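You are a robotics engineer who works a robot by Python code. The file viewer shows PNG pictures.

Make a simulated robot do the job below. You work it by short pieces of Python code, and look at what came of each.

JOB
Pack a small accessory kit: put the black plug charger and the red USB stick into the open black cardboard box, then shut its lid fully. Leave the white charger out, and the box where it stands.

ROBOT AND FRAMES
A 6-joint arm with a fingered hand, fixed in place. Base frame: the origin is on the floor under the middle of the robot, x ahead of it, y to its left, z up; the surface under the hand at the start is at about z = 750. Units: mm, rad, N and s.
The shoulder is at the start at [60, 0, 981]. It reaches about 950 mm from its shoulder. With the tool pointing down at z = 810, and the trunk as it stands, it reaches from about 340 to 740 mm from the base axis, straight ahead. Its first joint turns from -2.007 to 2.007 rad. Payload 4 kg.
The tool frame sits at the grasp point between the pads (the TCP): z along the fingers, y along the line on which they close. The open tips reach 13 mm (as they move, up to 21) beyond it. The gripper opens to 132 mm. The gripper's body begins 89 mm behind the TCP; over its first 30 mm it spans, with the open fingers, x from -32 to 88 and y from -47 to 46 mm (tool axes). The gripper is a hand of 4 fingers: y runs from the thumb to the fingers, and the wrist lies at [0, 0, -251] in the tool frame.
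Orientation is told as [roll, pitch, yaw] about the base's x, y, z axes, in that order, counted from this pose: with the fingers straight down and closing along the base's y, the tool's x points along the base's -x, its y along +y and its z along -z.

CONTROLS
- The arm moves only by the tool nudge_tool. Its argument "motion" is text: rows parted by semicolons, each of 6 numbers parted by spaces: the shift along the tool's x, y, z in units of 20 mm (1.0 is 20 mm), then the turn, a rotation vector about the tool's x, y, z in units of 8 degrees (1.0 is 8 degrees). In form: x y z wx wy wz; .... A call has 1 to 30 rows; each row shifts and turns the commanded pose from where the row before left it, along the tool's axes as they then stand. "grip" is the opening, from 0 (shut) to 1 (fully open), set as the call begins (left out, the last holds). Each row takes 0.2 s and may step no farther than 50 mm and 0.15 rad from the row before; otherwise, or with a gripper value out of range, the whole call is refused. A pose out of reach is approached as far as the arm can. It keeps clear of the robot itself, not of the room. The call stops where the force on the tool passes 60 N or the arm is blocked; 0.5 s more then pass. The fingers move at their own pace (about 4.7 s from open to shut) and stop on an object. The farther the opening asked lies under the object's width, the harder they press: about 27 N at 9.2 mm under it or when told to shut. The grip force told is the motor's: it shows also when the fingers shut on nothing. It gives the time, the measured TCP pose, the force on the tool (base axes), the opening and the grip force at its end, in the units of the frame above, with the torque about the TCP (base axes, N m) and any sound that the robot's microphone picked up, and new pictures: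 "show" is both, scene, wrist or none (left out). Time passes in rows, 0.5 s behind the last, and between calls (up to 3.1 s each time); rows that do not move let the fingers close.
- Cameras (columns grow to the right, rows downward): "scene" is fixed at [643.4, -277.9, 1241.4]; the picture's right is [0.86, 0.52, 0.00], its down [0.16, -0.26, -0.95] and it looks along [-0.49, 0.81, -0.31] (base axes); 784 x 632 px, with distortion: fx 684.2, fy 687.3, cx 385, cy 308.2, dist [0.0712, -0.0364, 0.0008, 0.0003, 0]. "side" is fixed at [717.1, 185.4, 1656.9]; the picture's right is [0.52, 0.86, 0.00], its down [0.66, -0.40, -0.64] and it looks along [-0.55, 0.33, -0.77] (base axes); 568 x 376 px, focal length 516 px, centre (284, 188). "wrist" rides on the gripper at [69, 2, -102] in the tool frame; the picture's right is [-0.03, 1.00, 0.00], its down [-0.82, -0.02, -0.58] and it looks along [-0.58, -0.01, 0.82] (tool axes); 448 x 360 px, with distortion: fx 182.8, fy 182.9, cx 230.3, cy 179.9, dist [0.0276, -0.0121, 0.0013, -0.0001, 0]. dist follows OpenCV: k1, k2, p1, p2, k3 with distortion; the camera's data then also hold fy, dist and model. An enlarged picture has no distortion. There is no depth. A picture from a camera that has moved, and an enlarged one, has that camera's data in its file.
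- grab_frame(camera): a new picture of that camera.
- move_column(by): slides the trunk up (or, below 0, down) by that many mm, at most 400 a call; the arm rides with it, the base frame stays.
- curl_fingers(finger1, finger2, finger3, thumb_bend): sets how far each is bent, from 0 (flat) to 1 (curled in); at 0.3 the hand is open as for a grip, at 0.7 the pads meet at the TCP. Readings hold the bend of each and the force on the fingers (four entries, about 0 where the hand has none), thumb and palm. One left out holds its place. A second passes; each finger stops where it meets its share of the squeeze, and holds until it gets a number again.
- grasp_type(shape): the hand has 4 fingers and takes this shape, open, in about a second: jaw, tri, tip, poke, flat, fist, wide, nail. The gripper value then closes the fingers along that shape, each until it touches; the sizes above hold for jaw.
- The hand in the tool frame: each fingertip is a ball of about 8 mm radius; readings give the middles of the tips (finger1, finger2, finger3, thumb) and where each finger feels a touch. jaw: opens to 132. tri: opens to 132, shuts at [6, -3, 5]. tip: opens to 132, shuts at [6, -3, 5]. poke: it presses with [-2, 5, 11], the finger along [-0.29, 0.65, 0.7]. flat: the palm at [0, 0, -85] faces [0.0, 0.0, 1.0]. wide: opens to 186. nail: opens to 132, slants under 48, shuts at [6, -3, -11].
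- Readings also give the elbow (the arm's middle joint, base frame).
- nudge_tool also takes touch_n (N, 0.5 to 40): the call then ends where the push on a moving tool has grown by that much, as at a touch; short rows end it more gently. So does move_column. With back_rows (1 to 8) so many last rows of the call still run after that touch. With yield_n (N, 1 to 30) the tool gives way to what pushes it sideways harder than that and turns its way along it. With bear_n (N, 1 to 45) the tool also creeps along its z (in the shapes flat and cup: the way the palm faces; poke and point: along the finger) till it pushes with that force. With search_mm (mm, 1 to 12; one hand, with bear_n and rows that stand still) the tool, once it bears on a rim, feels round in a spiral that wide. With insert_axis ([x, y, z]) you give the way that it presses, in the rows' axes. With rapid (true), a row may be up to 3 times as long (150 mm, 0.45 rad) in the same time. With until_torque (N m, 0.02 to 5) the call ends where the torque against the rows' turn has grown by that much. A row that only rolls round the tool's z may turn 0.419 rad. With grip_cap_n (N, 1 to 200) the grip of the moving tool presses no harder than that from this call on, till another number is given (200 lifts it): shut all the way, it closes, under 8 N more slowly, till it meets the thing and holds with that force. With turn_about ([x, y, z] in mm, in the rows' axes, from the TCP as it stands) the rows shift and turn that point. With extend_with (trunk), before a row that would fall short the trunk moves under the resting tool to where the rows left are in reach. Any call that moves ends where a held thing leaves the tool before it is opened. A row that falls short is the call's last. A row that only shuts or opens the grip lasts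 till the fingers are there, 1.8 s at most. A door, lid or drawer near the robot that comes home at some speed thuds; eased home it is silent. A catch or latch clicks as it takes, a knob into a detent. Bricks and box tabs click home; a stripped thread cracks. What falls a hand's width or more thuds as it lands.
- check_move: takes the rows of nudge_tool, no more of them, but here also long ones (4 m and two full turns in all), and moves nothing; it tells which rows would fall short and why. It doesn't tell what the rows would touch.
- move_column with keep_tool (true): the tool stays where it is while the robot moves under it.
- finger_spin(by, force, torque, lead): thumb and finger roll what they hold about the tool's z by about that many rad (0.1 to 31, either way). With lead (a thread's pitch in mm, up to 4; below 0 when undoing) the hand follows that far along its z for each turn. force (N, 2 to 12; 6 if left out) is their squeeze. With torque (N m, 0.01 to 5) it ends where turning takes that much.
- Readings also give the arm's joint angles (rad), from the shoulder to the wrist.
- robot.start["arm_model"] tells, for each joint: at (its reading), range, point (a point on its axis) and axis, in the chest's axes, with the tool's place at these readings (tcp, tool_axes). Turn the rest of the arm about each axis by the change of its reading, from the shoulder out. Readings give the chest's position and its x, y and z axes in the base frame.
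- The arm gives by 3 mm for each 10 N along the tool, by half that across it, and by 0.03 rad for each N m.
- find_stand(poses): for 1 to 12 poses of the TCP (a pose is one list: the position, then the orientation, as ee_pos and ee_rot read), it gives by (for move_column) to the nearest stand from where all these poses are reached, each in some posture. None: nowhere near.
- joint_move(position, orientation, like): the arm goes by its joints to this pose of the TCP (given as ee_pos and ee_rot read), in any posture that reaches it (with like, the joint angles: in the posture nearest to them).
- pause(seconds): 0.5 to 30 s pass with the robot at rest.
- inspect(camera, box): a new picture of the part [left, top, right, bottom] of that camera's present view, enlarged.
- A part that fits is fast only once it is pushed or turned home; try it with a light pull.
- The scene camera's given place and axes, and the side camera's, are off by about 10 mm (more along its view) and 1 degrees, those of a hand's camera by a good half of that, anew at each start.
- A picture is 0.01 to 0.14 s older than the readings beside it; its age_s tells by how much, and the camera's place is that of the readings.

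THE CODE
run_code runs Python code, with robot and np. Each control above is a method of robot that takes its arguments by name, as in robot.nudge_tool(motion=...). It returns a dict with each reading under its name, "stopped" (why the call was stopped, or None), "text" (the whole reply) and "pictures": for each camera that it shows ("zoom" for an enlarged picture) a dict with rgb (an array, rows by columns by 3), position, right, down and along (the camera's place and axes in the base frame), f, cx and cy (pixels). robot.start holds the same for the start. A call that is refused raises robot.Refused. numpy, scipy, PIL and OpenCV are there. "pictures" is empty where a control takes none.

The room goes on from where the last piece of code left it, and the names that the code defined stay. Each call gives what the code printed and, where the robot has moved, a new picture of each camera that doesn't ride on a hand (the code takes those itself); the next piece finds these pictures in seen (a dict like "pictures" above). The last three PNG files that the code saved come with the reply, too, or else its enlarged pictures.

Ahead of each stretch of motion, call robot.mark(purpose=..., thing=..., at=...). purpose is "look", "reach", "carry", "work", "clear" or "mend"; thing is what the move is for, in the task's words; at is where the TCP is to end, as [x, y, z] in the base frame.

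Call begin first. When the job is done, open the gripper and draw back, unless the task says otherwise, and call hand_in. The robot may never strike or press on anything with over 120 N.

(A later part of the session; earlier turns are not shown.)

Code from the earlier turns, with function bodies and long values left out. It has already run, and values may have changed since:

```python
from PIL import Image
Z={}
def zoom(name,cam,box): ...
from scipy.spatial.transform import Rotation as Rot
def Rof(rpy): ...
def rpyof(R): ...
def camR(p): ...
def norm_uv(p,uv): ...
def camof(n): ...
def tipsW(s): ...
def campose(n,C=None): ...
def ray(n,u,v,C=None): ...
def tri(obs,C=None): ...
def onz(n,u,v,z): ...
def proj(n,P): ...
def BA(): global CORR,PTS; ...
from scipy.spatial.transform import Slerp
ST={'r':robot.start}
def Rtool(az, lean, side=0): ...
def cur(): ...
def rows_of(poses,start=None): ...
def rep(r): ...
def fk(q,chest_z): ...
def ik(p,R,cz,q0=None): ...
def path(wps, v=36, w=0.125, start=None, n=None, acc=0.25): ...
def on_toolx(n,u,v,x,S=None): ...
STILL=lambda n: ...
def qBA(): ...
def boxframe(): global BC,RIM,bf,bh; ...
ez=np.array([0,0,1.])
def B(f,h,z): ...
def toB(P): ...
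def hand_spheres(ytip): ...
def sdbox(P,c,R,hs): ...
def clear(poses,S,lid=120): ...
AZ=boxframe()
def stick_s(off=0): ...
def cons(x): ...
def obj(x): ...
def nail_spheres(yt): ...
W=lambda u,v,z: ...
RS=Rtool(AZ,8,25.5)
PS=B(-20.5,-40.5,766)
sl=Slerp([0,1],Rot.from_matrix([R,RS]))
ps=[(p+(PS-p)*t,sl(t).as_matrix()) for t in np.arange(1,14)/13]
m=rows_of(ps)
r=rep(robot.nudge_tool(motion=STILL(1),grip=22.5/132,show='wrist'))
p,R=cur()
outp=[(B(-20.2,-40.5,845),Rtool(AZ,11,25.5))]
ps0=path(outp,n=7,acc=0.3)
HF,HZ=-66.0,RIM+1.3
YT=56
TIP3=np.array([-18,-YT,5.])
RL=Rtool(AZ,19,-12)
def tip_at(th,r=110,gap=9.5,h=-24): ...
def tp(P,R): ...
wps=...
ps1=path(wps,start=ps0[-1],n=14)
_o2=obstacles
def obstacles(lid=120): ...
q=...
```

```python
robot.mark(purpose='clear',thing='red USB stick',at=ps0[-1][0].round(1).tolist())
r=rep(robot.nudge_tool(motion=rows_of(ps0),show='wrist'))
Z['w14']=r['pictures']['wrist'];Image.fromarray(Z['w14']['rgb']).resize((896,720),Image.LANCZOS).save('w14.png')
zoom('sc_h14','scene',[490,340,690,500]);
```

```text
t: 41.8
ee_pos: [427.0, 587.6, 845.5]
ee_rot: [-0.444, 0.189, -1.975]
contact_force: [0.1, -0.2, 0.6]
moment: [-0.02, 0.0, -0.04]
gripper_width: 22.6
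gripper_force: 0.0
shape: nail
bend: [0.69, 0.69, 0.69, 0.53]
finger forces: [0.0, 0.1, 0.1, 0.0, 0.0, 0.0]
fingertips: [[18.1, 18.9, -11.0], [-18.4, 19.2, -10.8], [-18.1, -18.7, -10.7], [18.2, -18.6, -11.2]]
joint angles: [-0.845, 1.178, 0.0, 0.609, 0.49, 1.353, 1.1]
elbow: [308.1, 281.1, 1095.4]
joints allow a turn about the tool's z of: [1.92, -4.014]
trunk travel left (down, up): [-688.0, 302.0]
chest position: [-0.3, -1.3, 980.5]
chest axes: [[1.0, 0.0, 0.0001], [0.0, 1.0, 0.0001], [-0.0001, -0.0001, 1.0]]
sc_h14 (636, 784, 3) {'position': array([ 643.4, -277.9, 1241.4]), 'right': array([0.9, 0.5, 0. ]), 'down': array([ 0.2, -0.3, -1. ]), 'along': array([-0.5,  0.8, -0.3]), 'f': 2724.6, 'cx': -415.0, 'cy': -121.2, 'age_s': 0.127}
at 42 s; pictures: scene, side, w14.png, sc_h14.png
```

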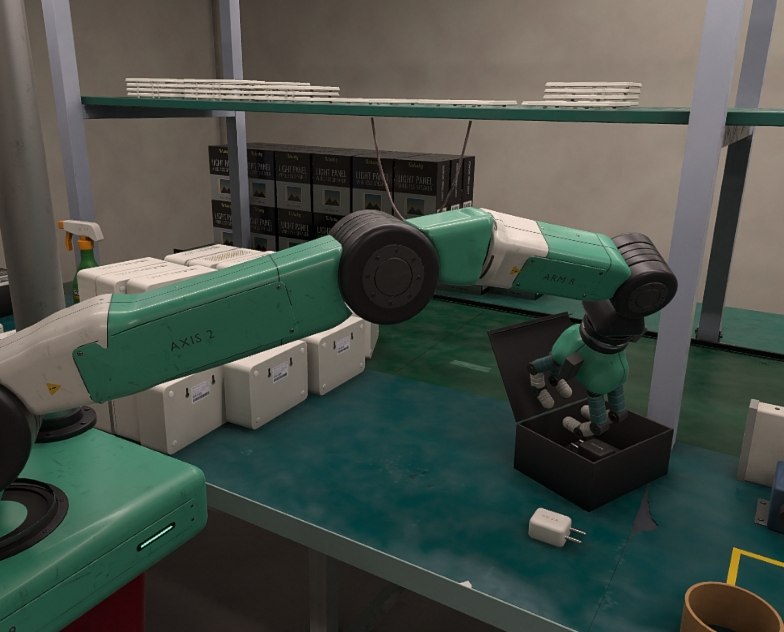

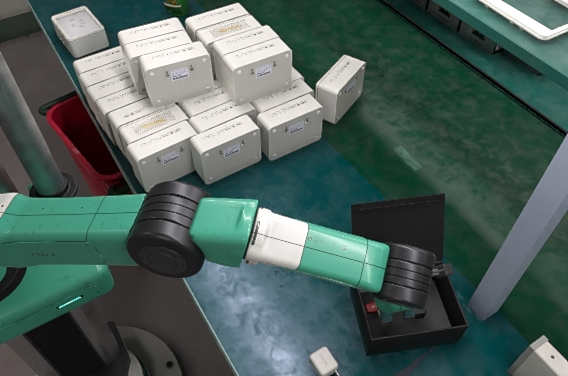

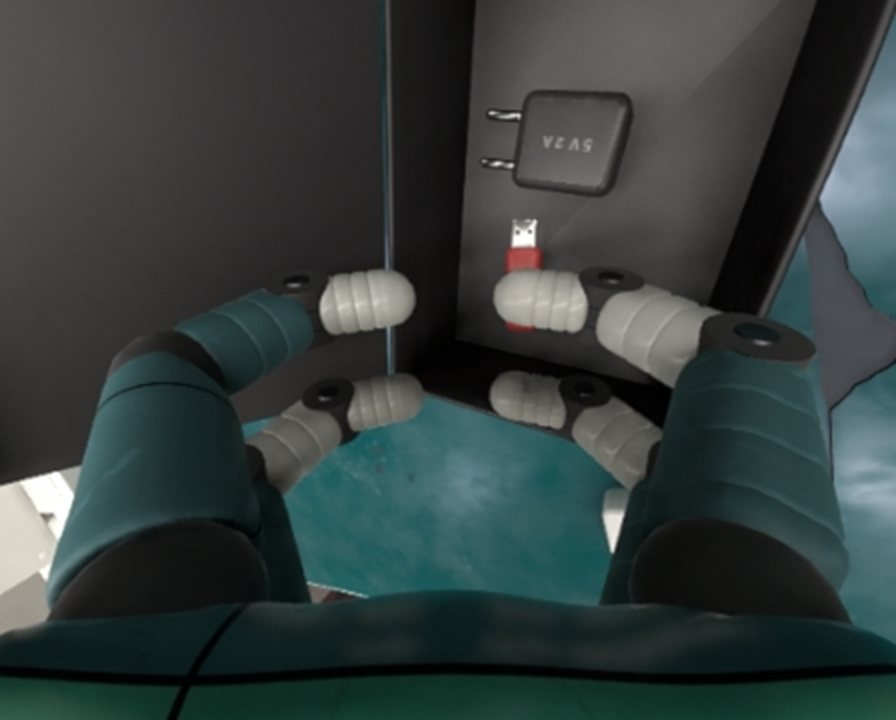

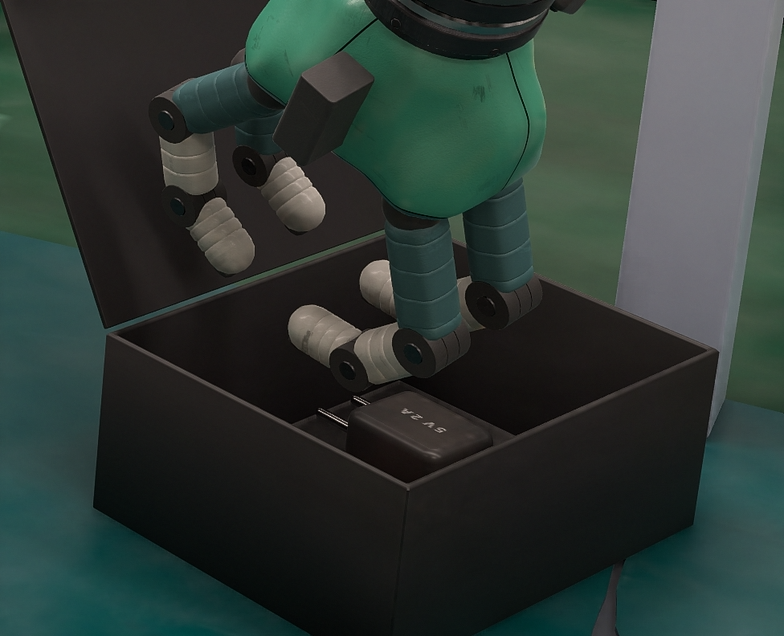

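```python
wps=[tp(B(-84,-42,940),Rtool(AZ,17,10)),tp(B(-120,-30,964),Rtool(AZ,19.5,-2)),tp(B(-157,-25,945),Rtool(AZ,19.3,-10)),tp(tip_at(129,r=112),RL)]
ps1=path(wps,n=17)
robot.mark(purpose='reach',thing='lid of the black cardboard box',at=ps1[-1][0].round(1).tolist())
r=rep(robot.nudge_tool(motion=rows_of(ps1),grip=96/132,grip_cap_n=200,show='wrist'))
print(toB(tipsW(r)))
Z['w15']=r['pictures']['wrist'];Image.fromarray(Z['w15']['rgb']).resize((896,720),Image.LANCZOS).save('w15.png')
zoom('sc_h15','scene',[450,250,650,410]);
```

```text
t: 45.6
ee_pos: [373.7, 640.2, 920.7]
ee_rot: [0.203, 0.332, -1.978]
contact_force: [-0.1, -0.2, 0.4]
moment: [-0.01, 0.0, 0.0]
gripper_width: 92.0
gripper_force: 0.0
shape: nail
bend: [0.41, 0.41, 0.41, 0.42]
finger forces: [0.0, 0.0, 0.0, 0.0, 0.0, 0.0]
fingertips: [[18.6, 56.6, 5.2], [-18.3, 56.4, 5.4], [-18.1, -56.9, 4.8], [18.4, -56.7, 4.3]]
joint angles: [-1.19, 0.911, 0.0, 0.904, -0.251, 1.014, 1.731]
elbow: [182.4, 308.9, 1194.4]
joints allow a turn about the tool's z of: [1.222, -4.712]
trunk travel left (down, up): [-688.0, 302.0]
chest position: [-0.1, -1.0, 980.5]
chest axes: [[1.0, 0.0, -0.0001], [0.0, 1.0, -0.0002], [0.0001, 0.0002, 1.0]]
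[[ -33.3    3.6  932.7]
 [ -33.6  -31.2  920.5]
 [-144.7  -23.5  899.5]
 [-144.5   10.9  911.9]]
sc_h15 (636, 784, 3) {'position': array([ 643.4, -277.9, 1241.4]), 'right': array([0.9, 0.5, 0. ]), 'down': array([ 0.2, -0.3, -1. ]), 'along': array([-0.5,  0.8, -0.3]), 'f': 2715.8, 'cx': -257.5, 'cy': 232.3, 'age_s': 0.064}
at 46 s; pictures: scene, side, w15.png, sc_h15.png
```

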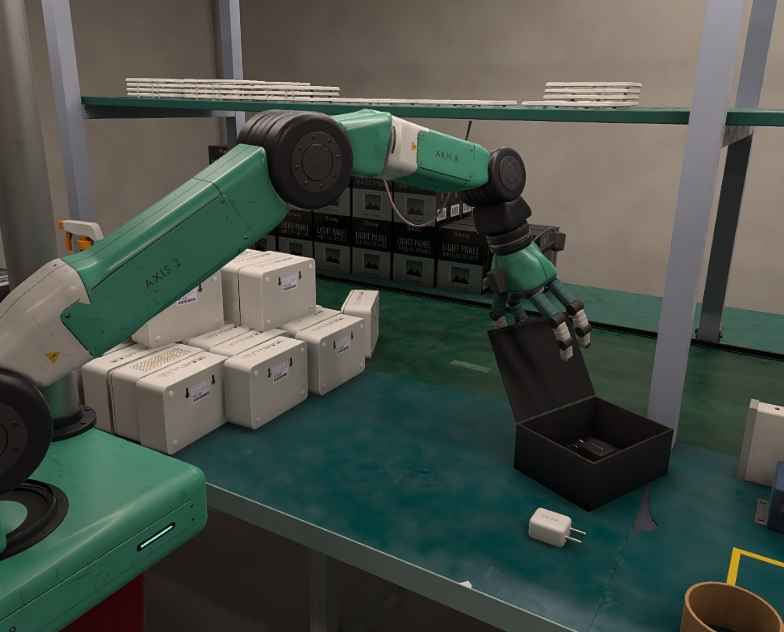

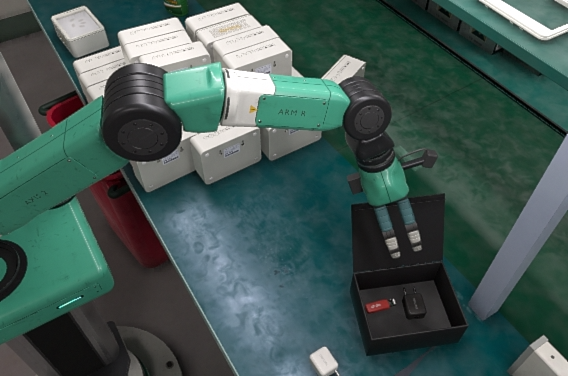

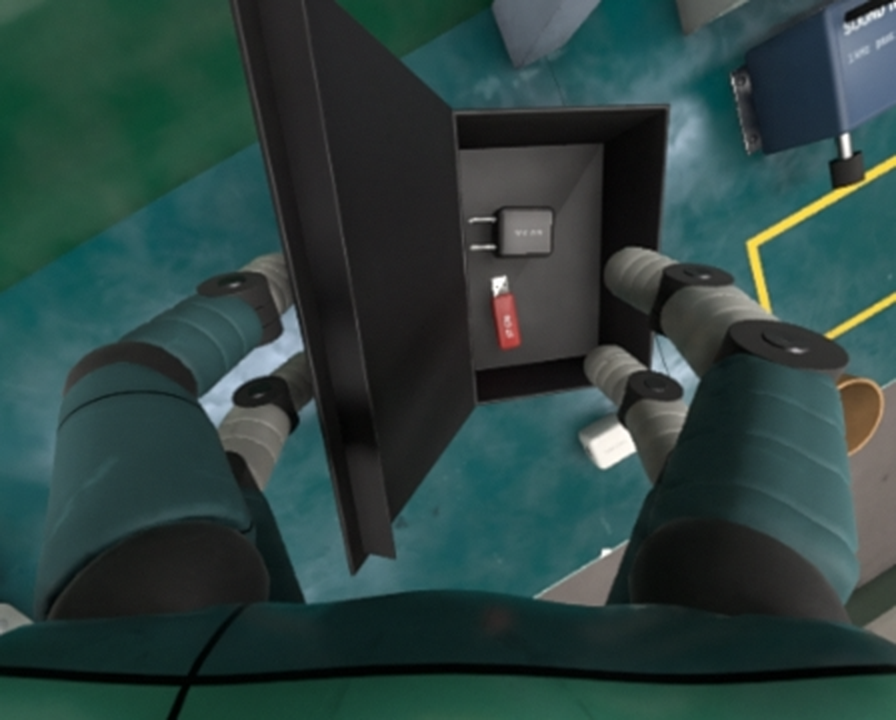

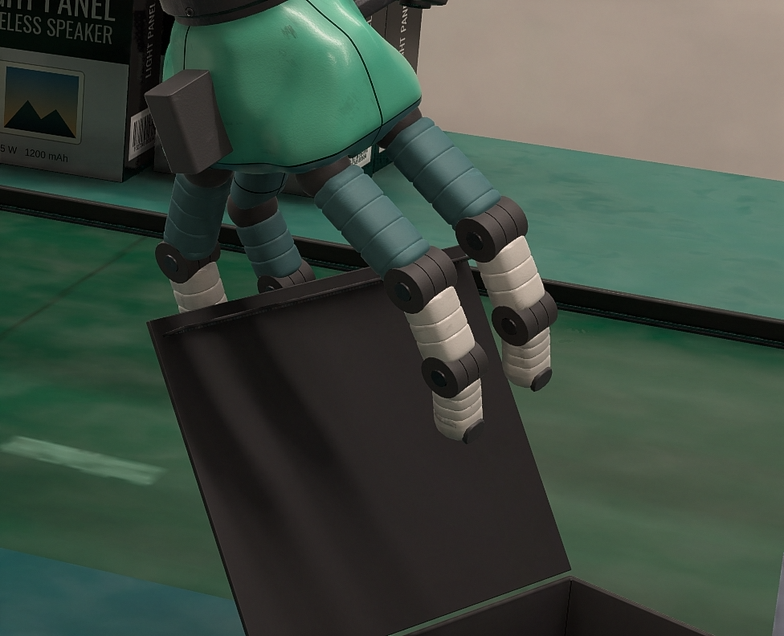

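```python
TIP3=np.array([-18,-56.7,5.])
def ease(N,acc=0.25):
    u=np.linspace(0,1,2001);vel=np.minimum(1,np.minimum(u,1-u)/acc);s=np.cumsum(vel);s=(s-s[0])/(s[-1]-s[0]);return np.interp(np.arange(1,N+1)/N,u,s)
ps=[tp(tip_at(129-(129-82)*t,r=112+2*t),RL) for t in ease(9)]
robot.mark(purpose='work',thing='lid of the black cardboard box',at=ps[-1][0].round(1).tolist())
r=rep(robot.nudge_tool(motion=rows_of(ps),show='wrist'))
print(toB(tipsW(r)))
Z['w16']=r['pictures']['wrist'];Image.fromarray(Z['w16']['rgb']).resize((896,720),Image.LANCZOS).save('w16.png')
zoom('sc_h16','scene',[470,300,690,520]);
```

```text
t: 47.6
ee_pos: [451.2, 605.5, 959.3]
ee_rot: [0.21, 0.327, -1.976]
contact_force: [0.8, 0.0, -0.5]
moment: [0.0, 0.06, 0.0]
gripper_width: 92.3
gripper_force: 0.1
shape: nail
bend: [0.41, 0.41, 0.41, 0.42]
finger forces: [0.0, 0.0, 0.1, 0.1, 0.0, 0.0]
fingertips: [[18.6, 56.6, 5.2], [-18.3, 56.4, 5.4], [-18.1, -56.9, 4.8], [18.4, -56.7, 4.3]]
joint angles: [-1.059, 0.916, 0.0, 0.77, -0.197, 1.117, 1.555]
elbow: [218.6, 291.3, 1190.4]
joints allow a turn about the tool's z of: [1.396, -4.538]
trunk travel left (down, up): [-688.0, 302.0]
chest position: [-0.2, -1.1, 980.5]
chest axes: [[1.0, 0.0, 0.0], [0.0, 1.0, -0.0001], [0.0, 0.0001, 1.0]]
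[[ 51.5   2.3 971.6]
 [ 51.3 -32.6 959.6]
 [-59.6 -24.9 937.8]
 [-59.5   9.5 950. ]]
sc_h16 (636, 784, 3) {'position': array([ 643.4, -277.9, 1241.4]), 'right': array([0.9, 0.5, 0. ]), 'down': array([ 0.2, -0.3, -1. ]), 'along': array([-0.5,  0.8, -0.3]), 'f': 2003.9, 'cx': -172.6, 'cy': 23.7, 'age_s': 0.107}
at 48 s; pictures: scene, side, w16.png, sc_h16.png
```

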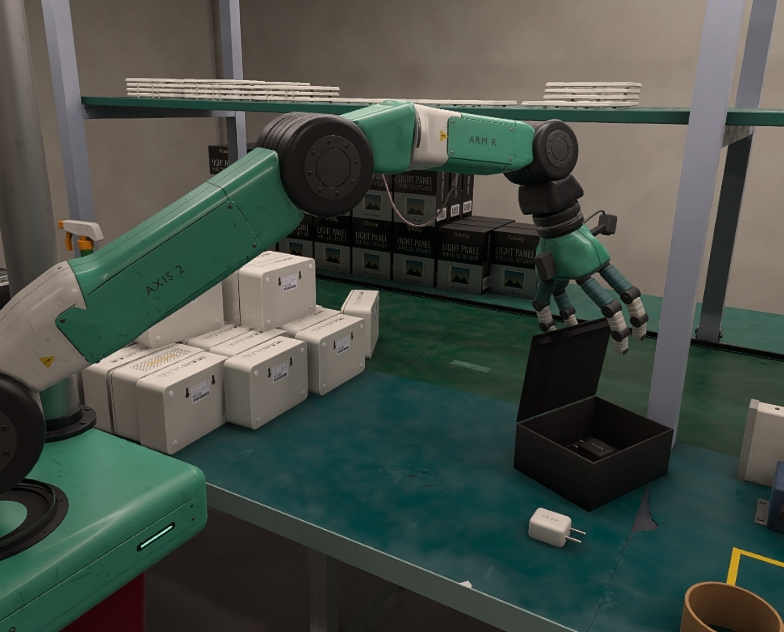

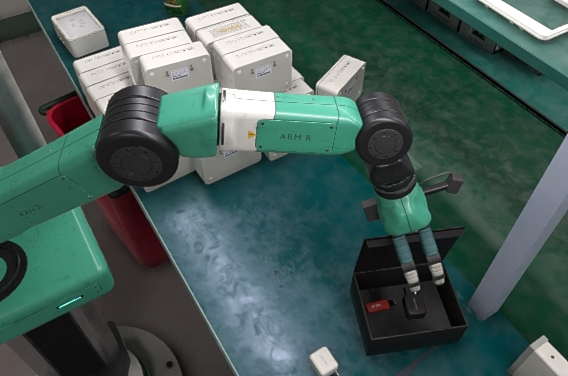

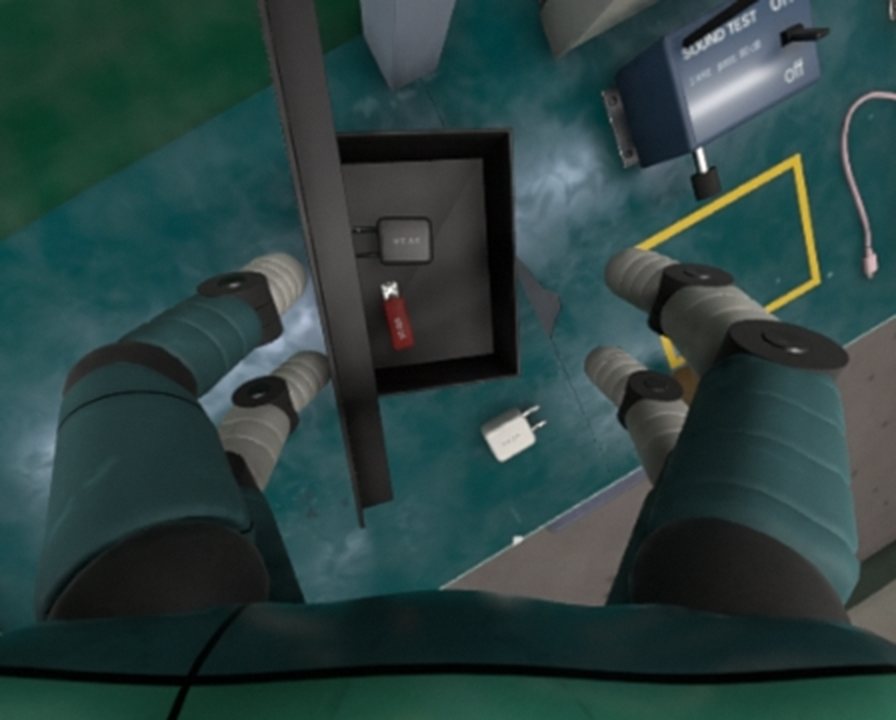

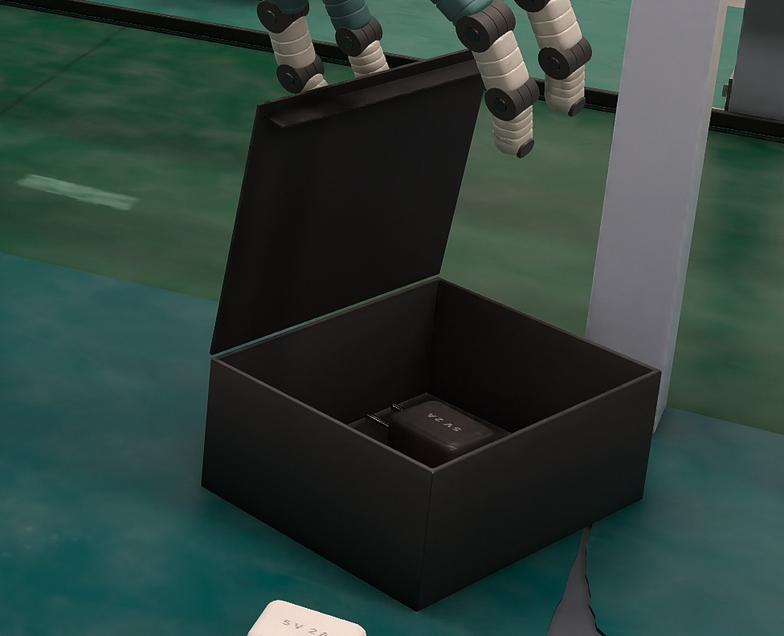

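```python
print('tester',toB(onz('w16',642/2,166/2,750)),toB(onz('w16',693/2,150/2,825)),toB(onz('w16',705/2,198/2,785)))
ps=[tp(tip_at(82-(82-9)*t,r=114-3*t),RL) for t in ease(12,0.3)]
m=rows_of(ps);print(robot.check_move(motion=m)['text'])
robot.mark(purpose='work',thing='lid of the black cardboard box',at=ps[-1][0].round(1).tolist())
r=rep(robot.nudge_tool(motion=m,show='wrist'))
print(toB(tipsW(r)))
Z['w17']=r['pictures']['wrist'];Image.fromarray(Z['w17']['rgb']).resize((896,720),Image.LANCZOS).save('w17.png')
zoom('sc_h17','scene',[470,300,690,520]);
```

```text
tester [214.6  70.  750. ] [199.   65.2 825. ] [250.8  36.3 785. ]
every row is in reach
fingertips at the last pose, as now bent (base frame): [[602.0, 558.0, 880.0], [588.0, 527.0, 868.0], [491.0, 577.0, 846.0], [504.0, 608.0, 857.0]]
t: 50.5
ee_pos: [544.2, 565.8, 866.6]
ee_rot: [0.215, 0.334, -1.973]
contact_force: [-0.5, 0.6, -0.4]
moment: [0.03, 0.0, 0.03]
gripper_width: 92.3
gripper_force: 0.1
shape: nail
bend: [0.41, 0.41, 0.41, 0.42]
finger forces: [0.0, 0.0, 0.2, 0.1, 0.1, 0.0]
fingertips: [[18.6, 56.6, 5.2], [-18.3, 56.4, 5.4], [-18.1, -56.9, 4.8], [18.4, -56.7, 4.3]]
joint angles: [-0.904, 1.035, 0.0, 0.822, -0.159, 0.913, 1.417]
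elbow: [278.5, 278.2, 1149.3]
joints allow a turn about the tool's z of: [1.571, -4.363]
trunk travel left (down, up): [-688.0, 302.0]
chest position: [-0.2, -1.2, 980.5]
chest axes: [[1.0, 0.0, 0.0], [0.0, 1.0, 0.0], [0.0, 0.0, 1.0]]
[[152.5   2.4 879.3]
 [152.5 -32.4 867. ]
 [ 41.6 -24.7 844.8]
 [ 41.6   9.6 857.2]]
sc_h17 (636, 784, 3) {'position': array([ 643.4, -277.9, 1241.4]), 'right': array([0.9, 0.5, 0. ]), 'down': array([ 0.2, -0.3, -1. ]), 'along': array([-0.5,  0.8, -0.3]), 'f': 2003.9, 'cx': -172.6, 'cy': 23.7, 'age_s': 0.064}
at 51 s; pictures: scene, side, w17.png, sc_h17.png
```

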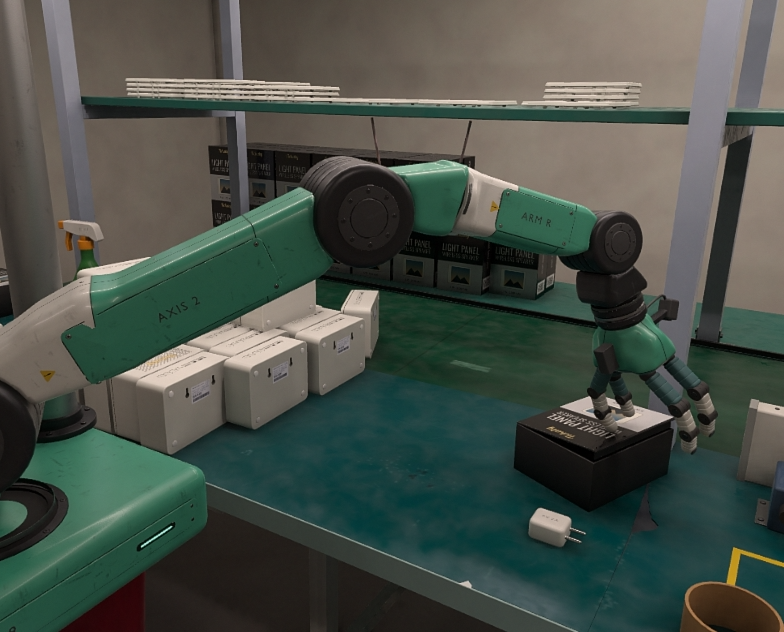

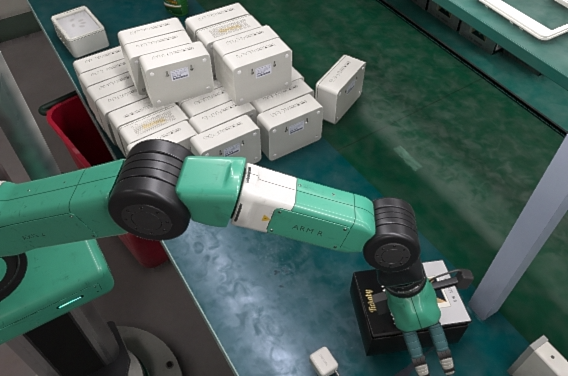

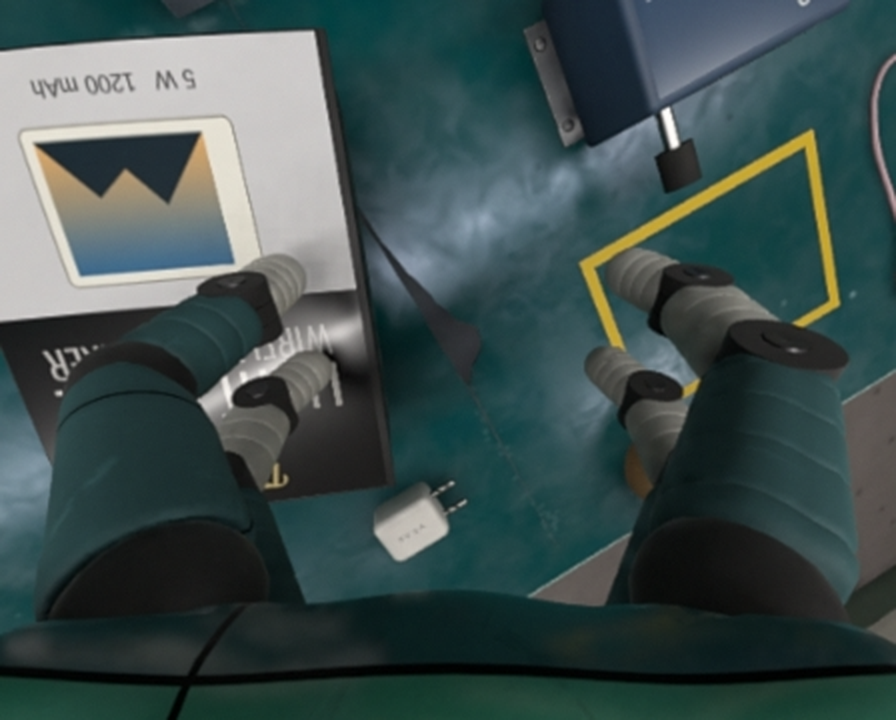

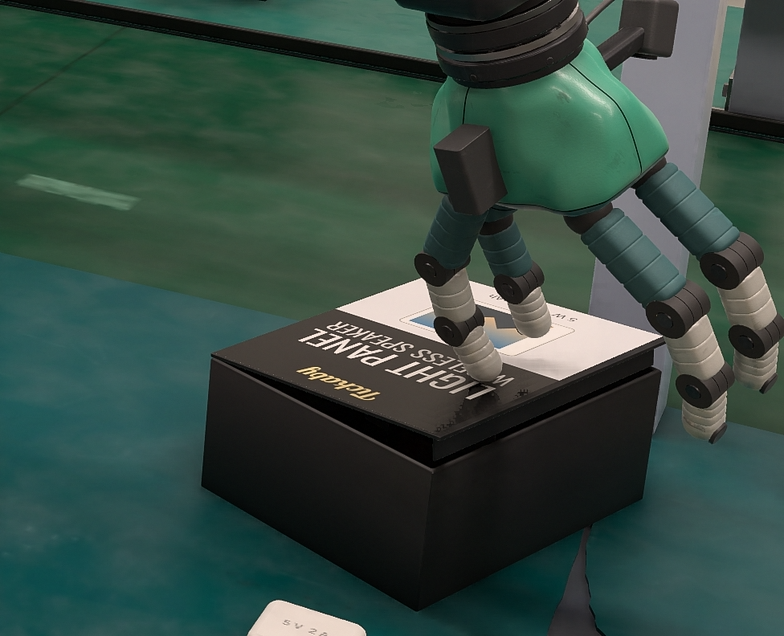

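```python
p,R=cur()
dz=[3,6,8.5,10.5,12,13.5,15,16.5,18,19.5]
ps=[(p-ez*d+bf*min(d,12)*0.08,R) for d in dz]
robot.mark(purpose='work',thing='lid of the black cardboard box',at=(p-ez*14).round(1).tolist())
r=rep(robot.nudge_tool(motion=rows_of(ps),touch_n=8,show='wrist'))
print(toB(tipsW(r)))
zoom('sc_h18','scene',[500,380,690,520]);
```

```text
t: 53.3
ee_pos: [544.8, 565.4, 855.0]
ee_rot: [0.203, 0.335, -1.978]
contact_force: [0.8, -0.8, 3.5]
moment: [0.05, 0.19, 0.03]
gripper_width: 96.2
gripper_force: 0.1
shape: nail
bend: [0.41, 0.41, 0.41, 0.41]
finger forces: [0.0, 0.0, 3.2, 0.0, 0.1, 0.0]
fingertips: [[18.6, 56.6, 5.2], [-18.3, 56.4, 5.4], [-18.4, -56.3, 5.2], [18.4, -56.7, 4.3]]
touch: [-, -, [-22.4, -58.8, 13.4], -]
joint angles: [-0.899, 1.049, 0.0, 0.833, -0.143, 0.888, 1.41]
elbow: [283.8, 280.1, 1142.6]
joints allow a turn about the tool's z of: [1.571, -4.363]
trunk travel left (down, up): [-688.0, 302.0]
chest position: [-0.3, -1.4, 980.5]
chest axes: [[1.0, 0.0, 0.0002], [0.0, 1.0, 0.0003], [-0.0002, -0.0003, 1.0]]
heard: click
stopped in row 10: the force on the tool changed by as much as was asked; the commanded pose now lies on the row's line, as far along as the tool got
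[[153.4   2.2 867.1]
 [153.2 -32.6 854.7]
 [ 42.7 -25.  833.4]
 [ 42.3   9.5 846.3]]
sc_h18 (636, 784, 3) {'position': array([ 643.4, -277.9, 1241.4]), 'right': array([0.9, 0.5, 0. ]), 'down': array([ 0.2, -0.3, -1. ]), 'along': array([-0.5,  0.8, -0.3]), 'f': 2870.1, 'cx': -478.3, 'cy': -267.9, 'age_s': 0.084}
at 53 s; pictures: scene, side, sc_h18.png
```

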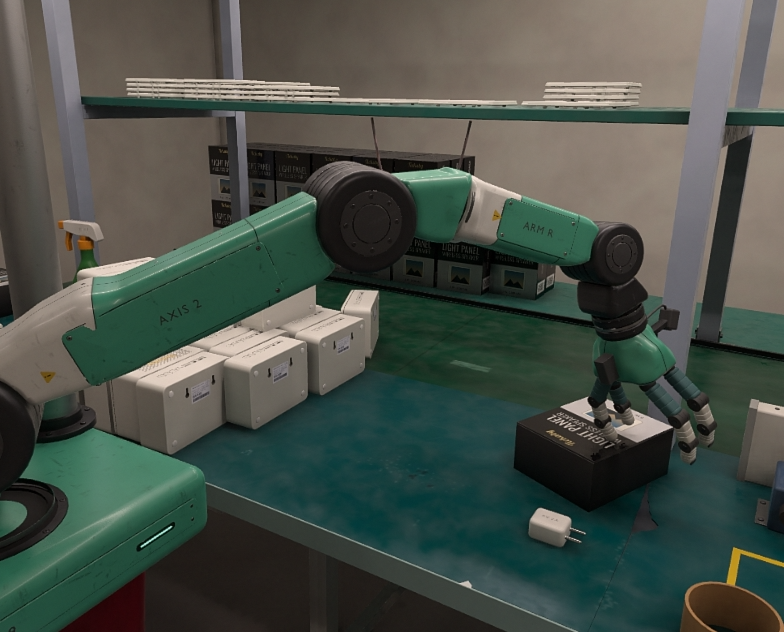

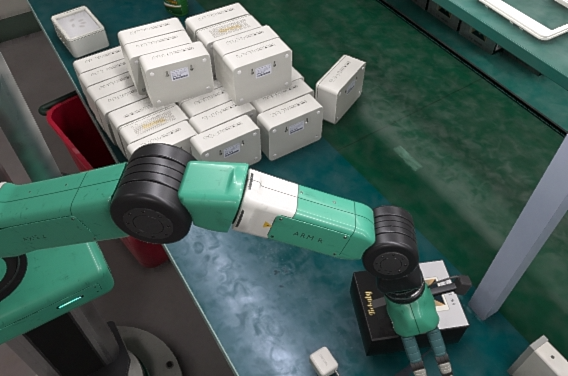

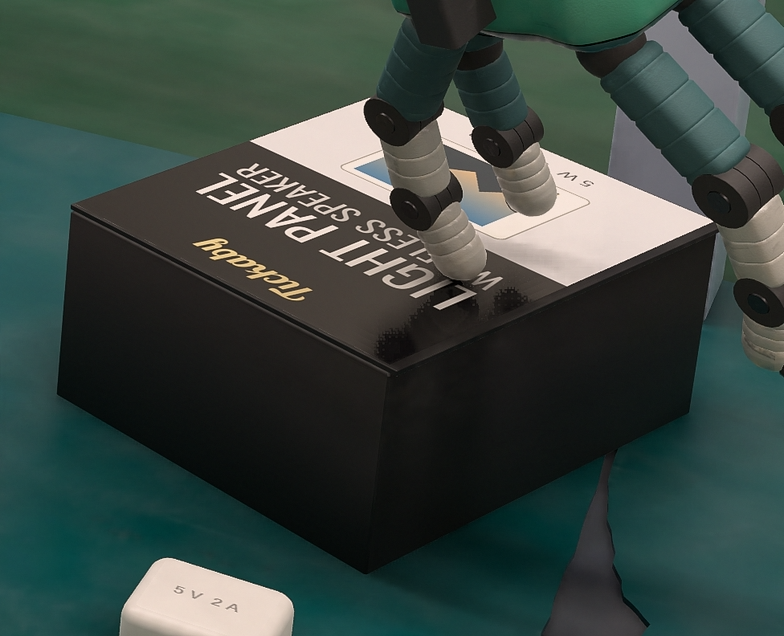

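```python
p,R=cur()
end=p+ez*125-bh*95-bf*35
ps=path([(p+ez*30-bh*4,R),(end,Rtool(AZ,12,-4))],v=26)
m=rows_of(ps);print(len(ps),robot.check_move(motion=m)['text'])
robot.mark(purpose='clear',thing='lid of the black cardboard box',at=end.round(1).tolist())
r=rep(robot.nudge_tool(motion=m,grip=1,show='wrist'))
zoom('sc_end','scene',[470,300,690,520]);zoom('sc_end2','scene',[505,405,625,495]);zoom('sd_end','side',[320,180,500,370]);
```

```text
9 every row is in reach
fingertips at the last pose, as now bent (base frame): [[534.0, 487.0, 981.0], [520.0, 455.0, 973.0], [418.0, 500.0, 963.0], [431.0, 532.0, 972.0]]
t: 55.5
ee_pos: [475.2, 492.8, 978.2]
ee_rot: [0.077, 0.206, -1.97]
contact_force: [0.4, 0.0, 0.3]
moment: [0.04, 0.0, 0.0]
gripper_width: 131.1
gripper_force: 0.1
shape: nail
bend: [0.3, 0.3, 0.3, 0.3]
finger forces: [0.0, 0.0, 0.1, 0.0, 0.1, 0.0]
fingertips: [[18.4, 73.9, 5.0], [-18.1, 73.7, 5.6], [-17.6, -74.4, 5.8], [17.6, -72.8, 4.7]]
joint angles: [-0.878, 0.728, 0.0, 1.051, -0.016, 1.141, 1.29]
elbow: [243.4, 224.1, 1249.0]
joints allow a turn about the tool's z of: [1.571, -4.189]
trunk travel left (down, up): [-688.0, 302.0]
chest position: [-0.1, -1.3, 980.5]
chest axes: [[1.0, 0.0, -0.0001], [0.0, 1.0, 0.0001], [0.0001, -0.0001, 1.0]]
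sc_end (636, 784, 3) {'position': array([ 643.4, -277.9, 1241.4]), 'right': array([0.9, 0.5, 0. ]), 'down': array([ 0.2, -0.3, -1. ]), 'along': array([-0.5,  0.8, -0.3]), 'f': 2003.9, 'cx': -172.6, 'cy': 23.7, 'age_s': 0.077}
sc_end2 (636, 784, 3) {'position': array([ 643.4, -277.9, 1241.4]), 'right': array([0.9, 0.5, 0. ]), 'down': array([ 0.2, -0.3, -1. ]), 'along': array([-0.5,  0.8, -0.3]), 'f': 4523.3, 'cx': -787.3, 'cy': -607.0, 'age_s': 0.077}
sd_end (376, 568, 3) {'position': array([ 717.1,  185.4, 1656.9]), 'right': array([0.5, 0.9, 0. ]), 'down': array([ 0.7, -0.4, -0.6]), 'along': array([-0.5,  0.3, -0.8]), 'f': 1022.2, 'cx': 34.7, 'cy': 15.8, 'age_s': 0.109}
at 56 s; pictures: scene, side, sc_end.png, sc_end2.png, sd_end.png
```

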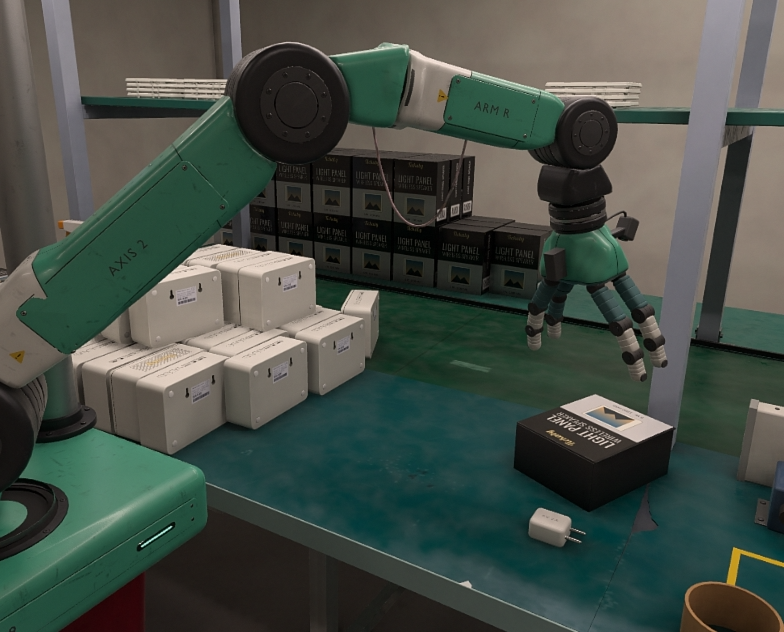

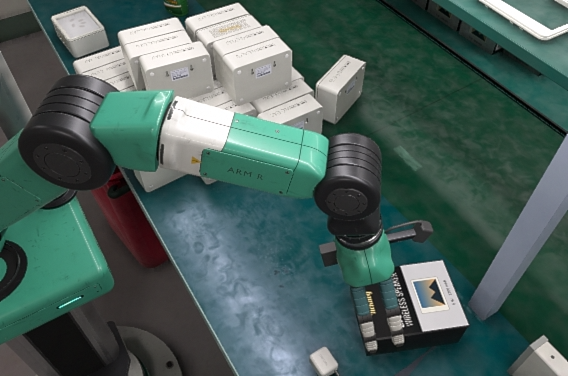

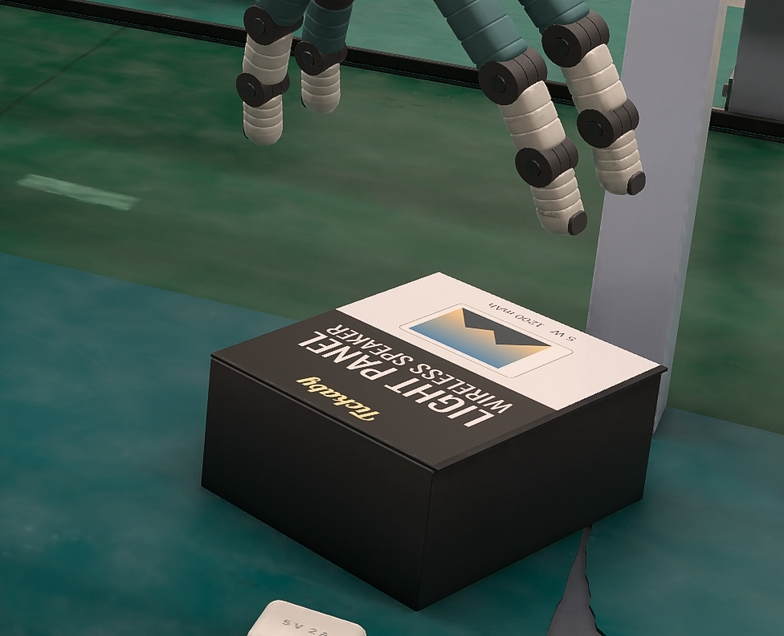

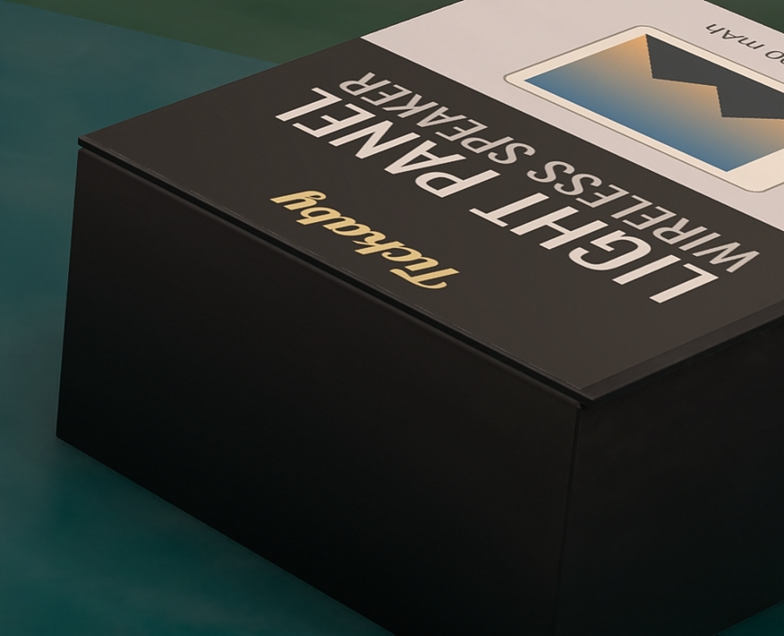

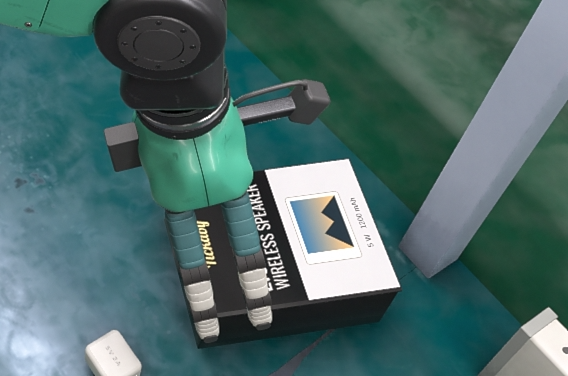

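Request:
hand_in()

```text
Handed in.
```

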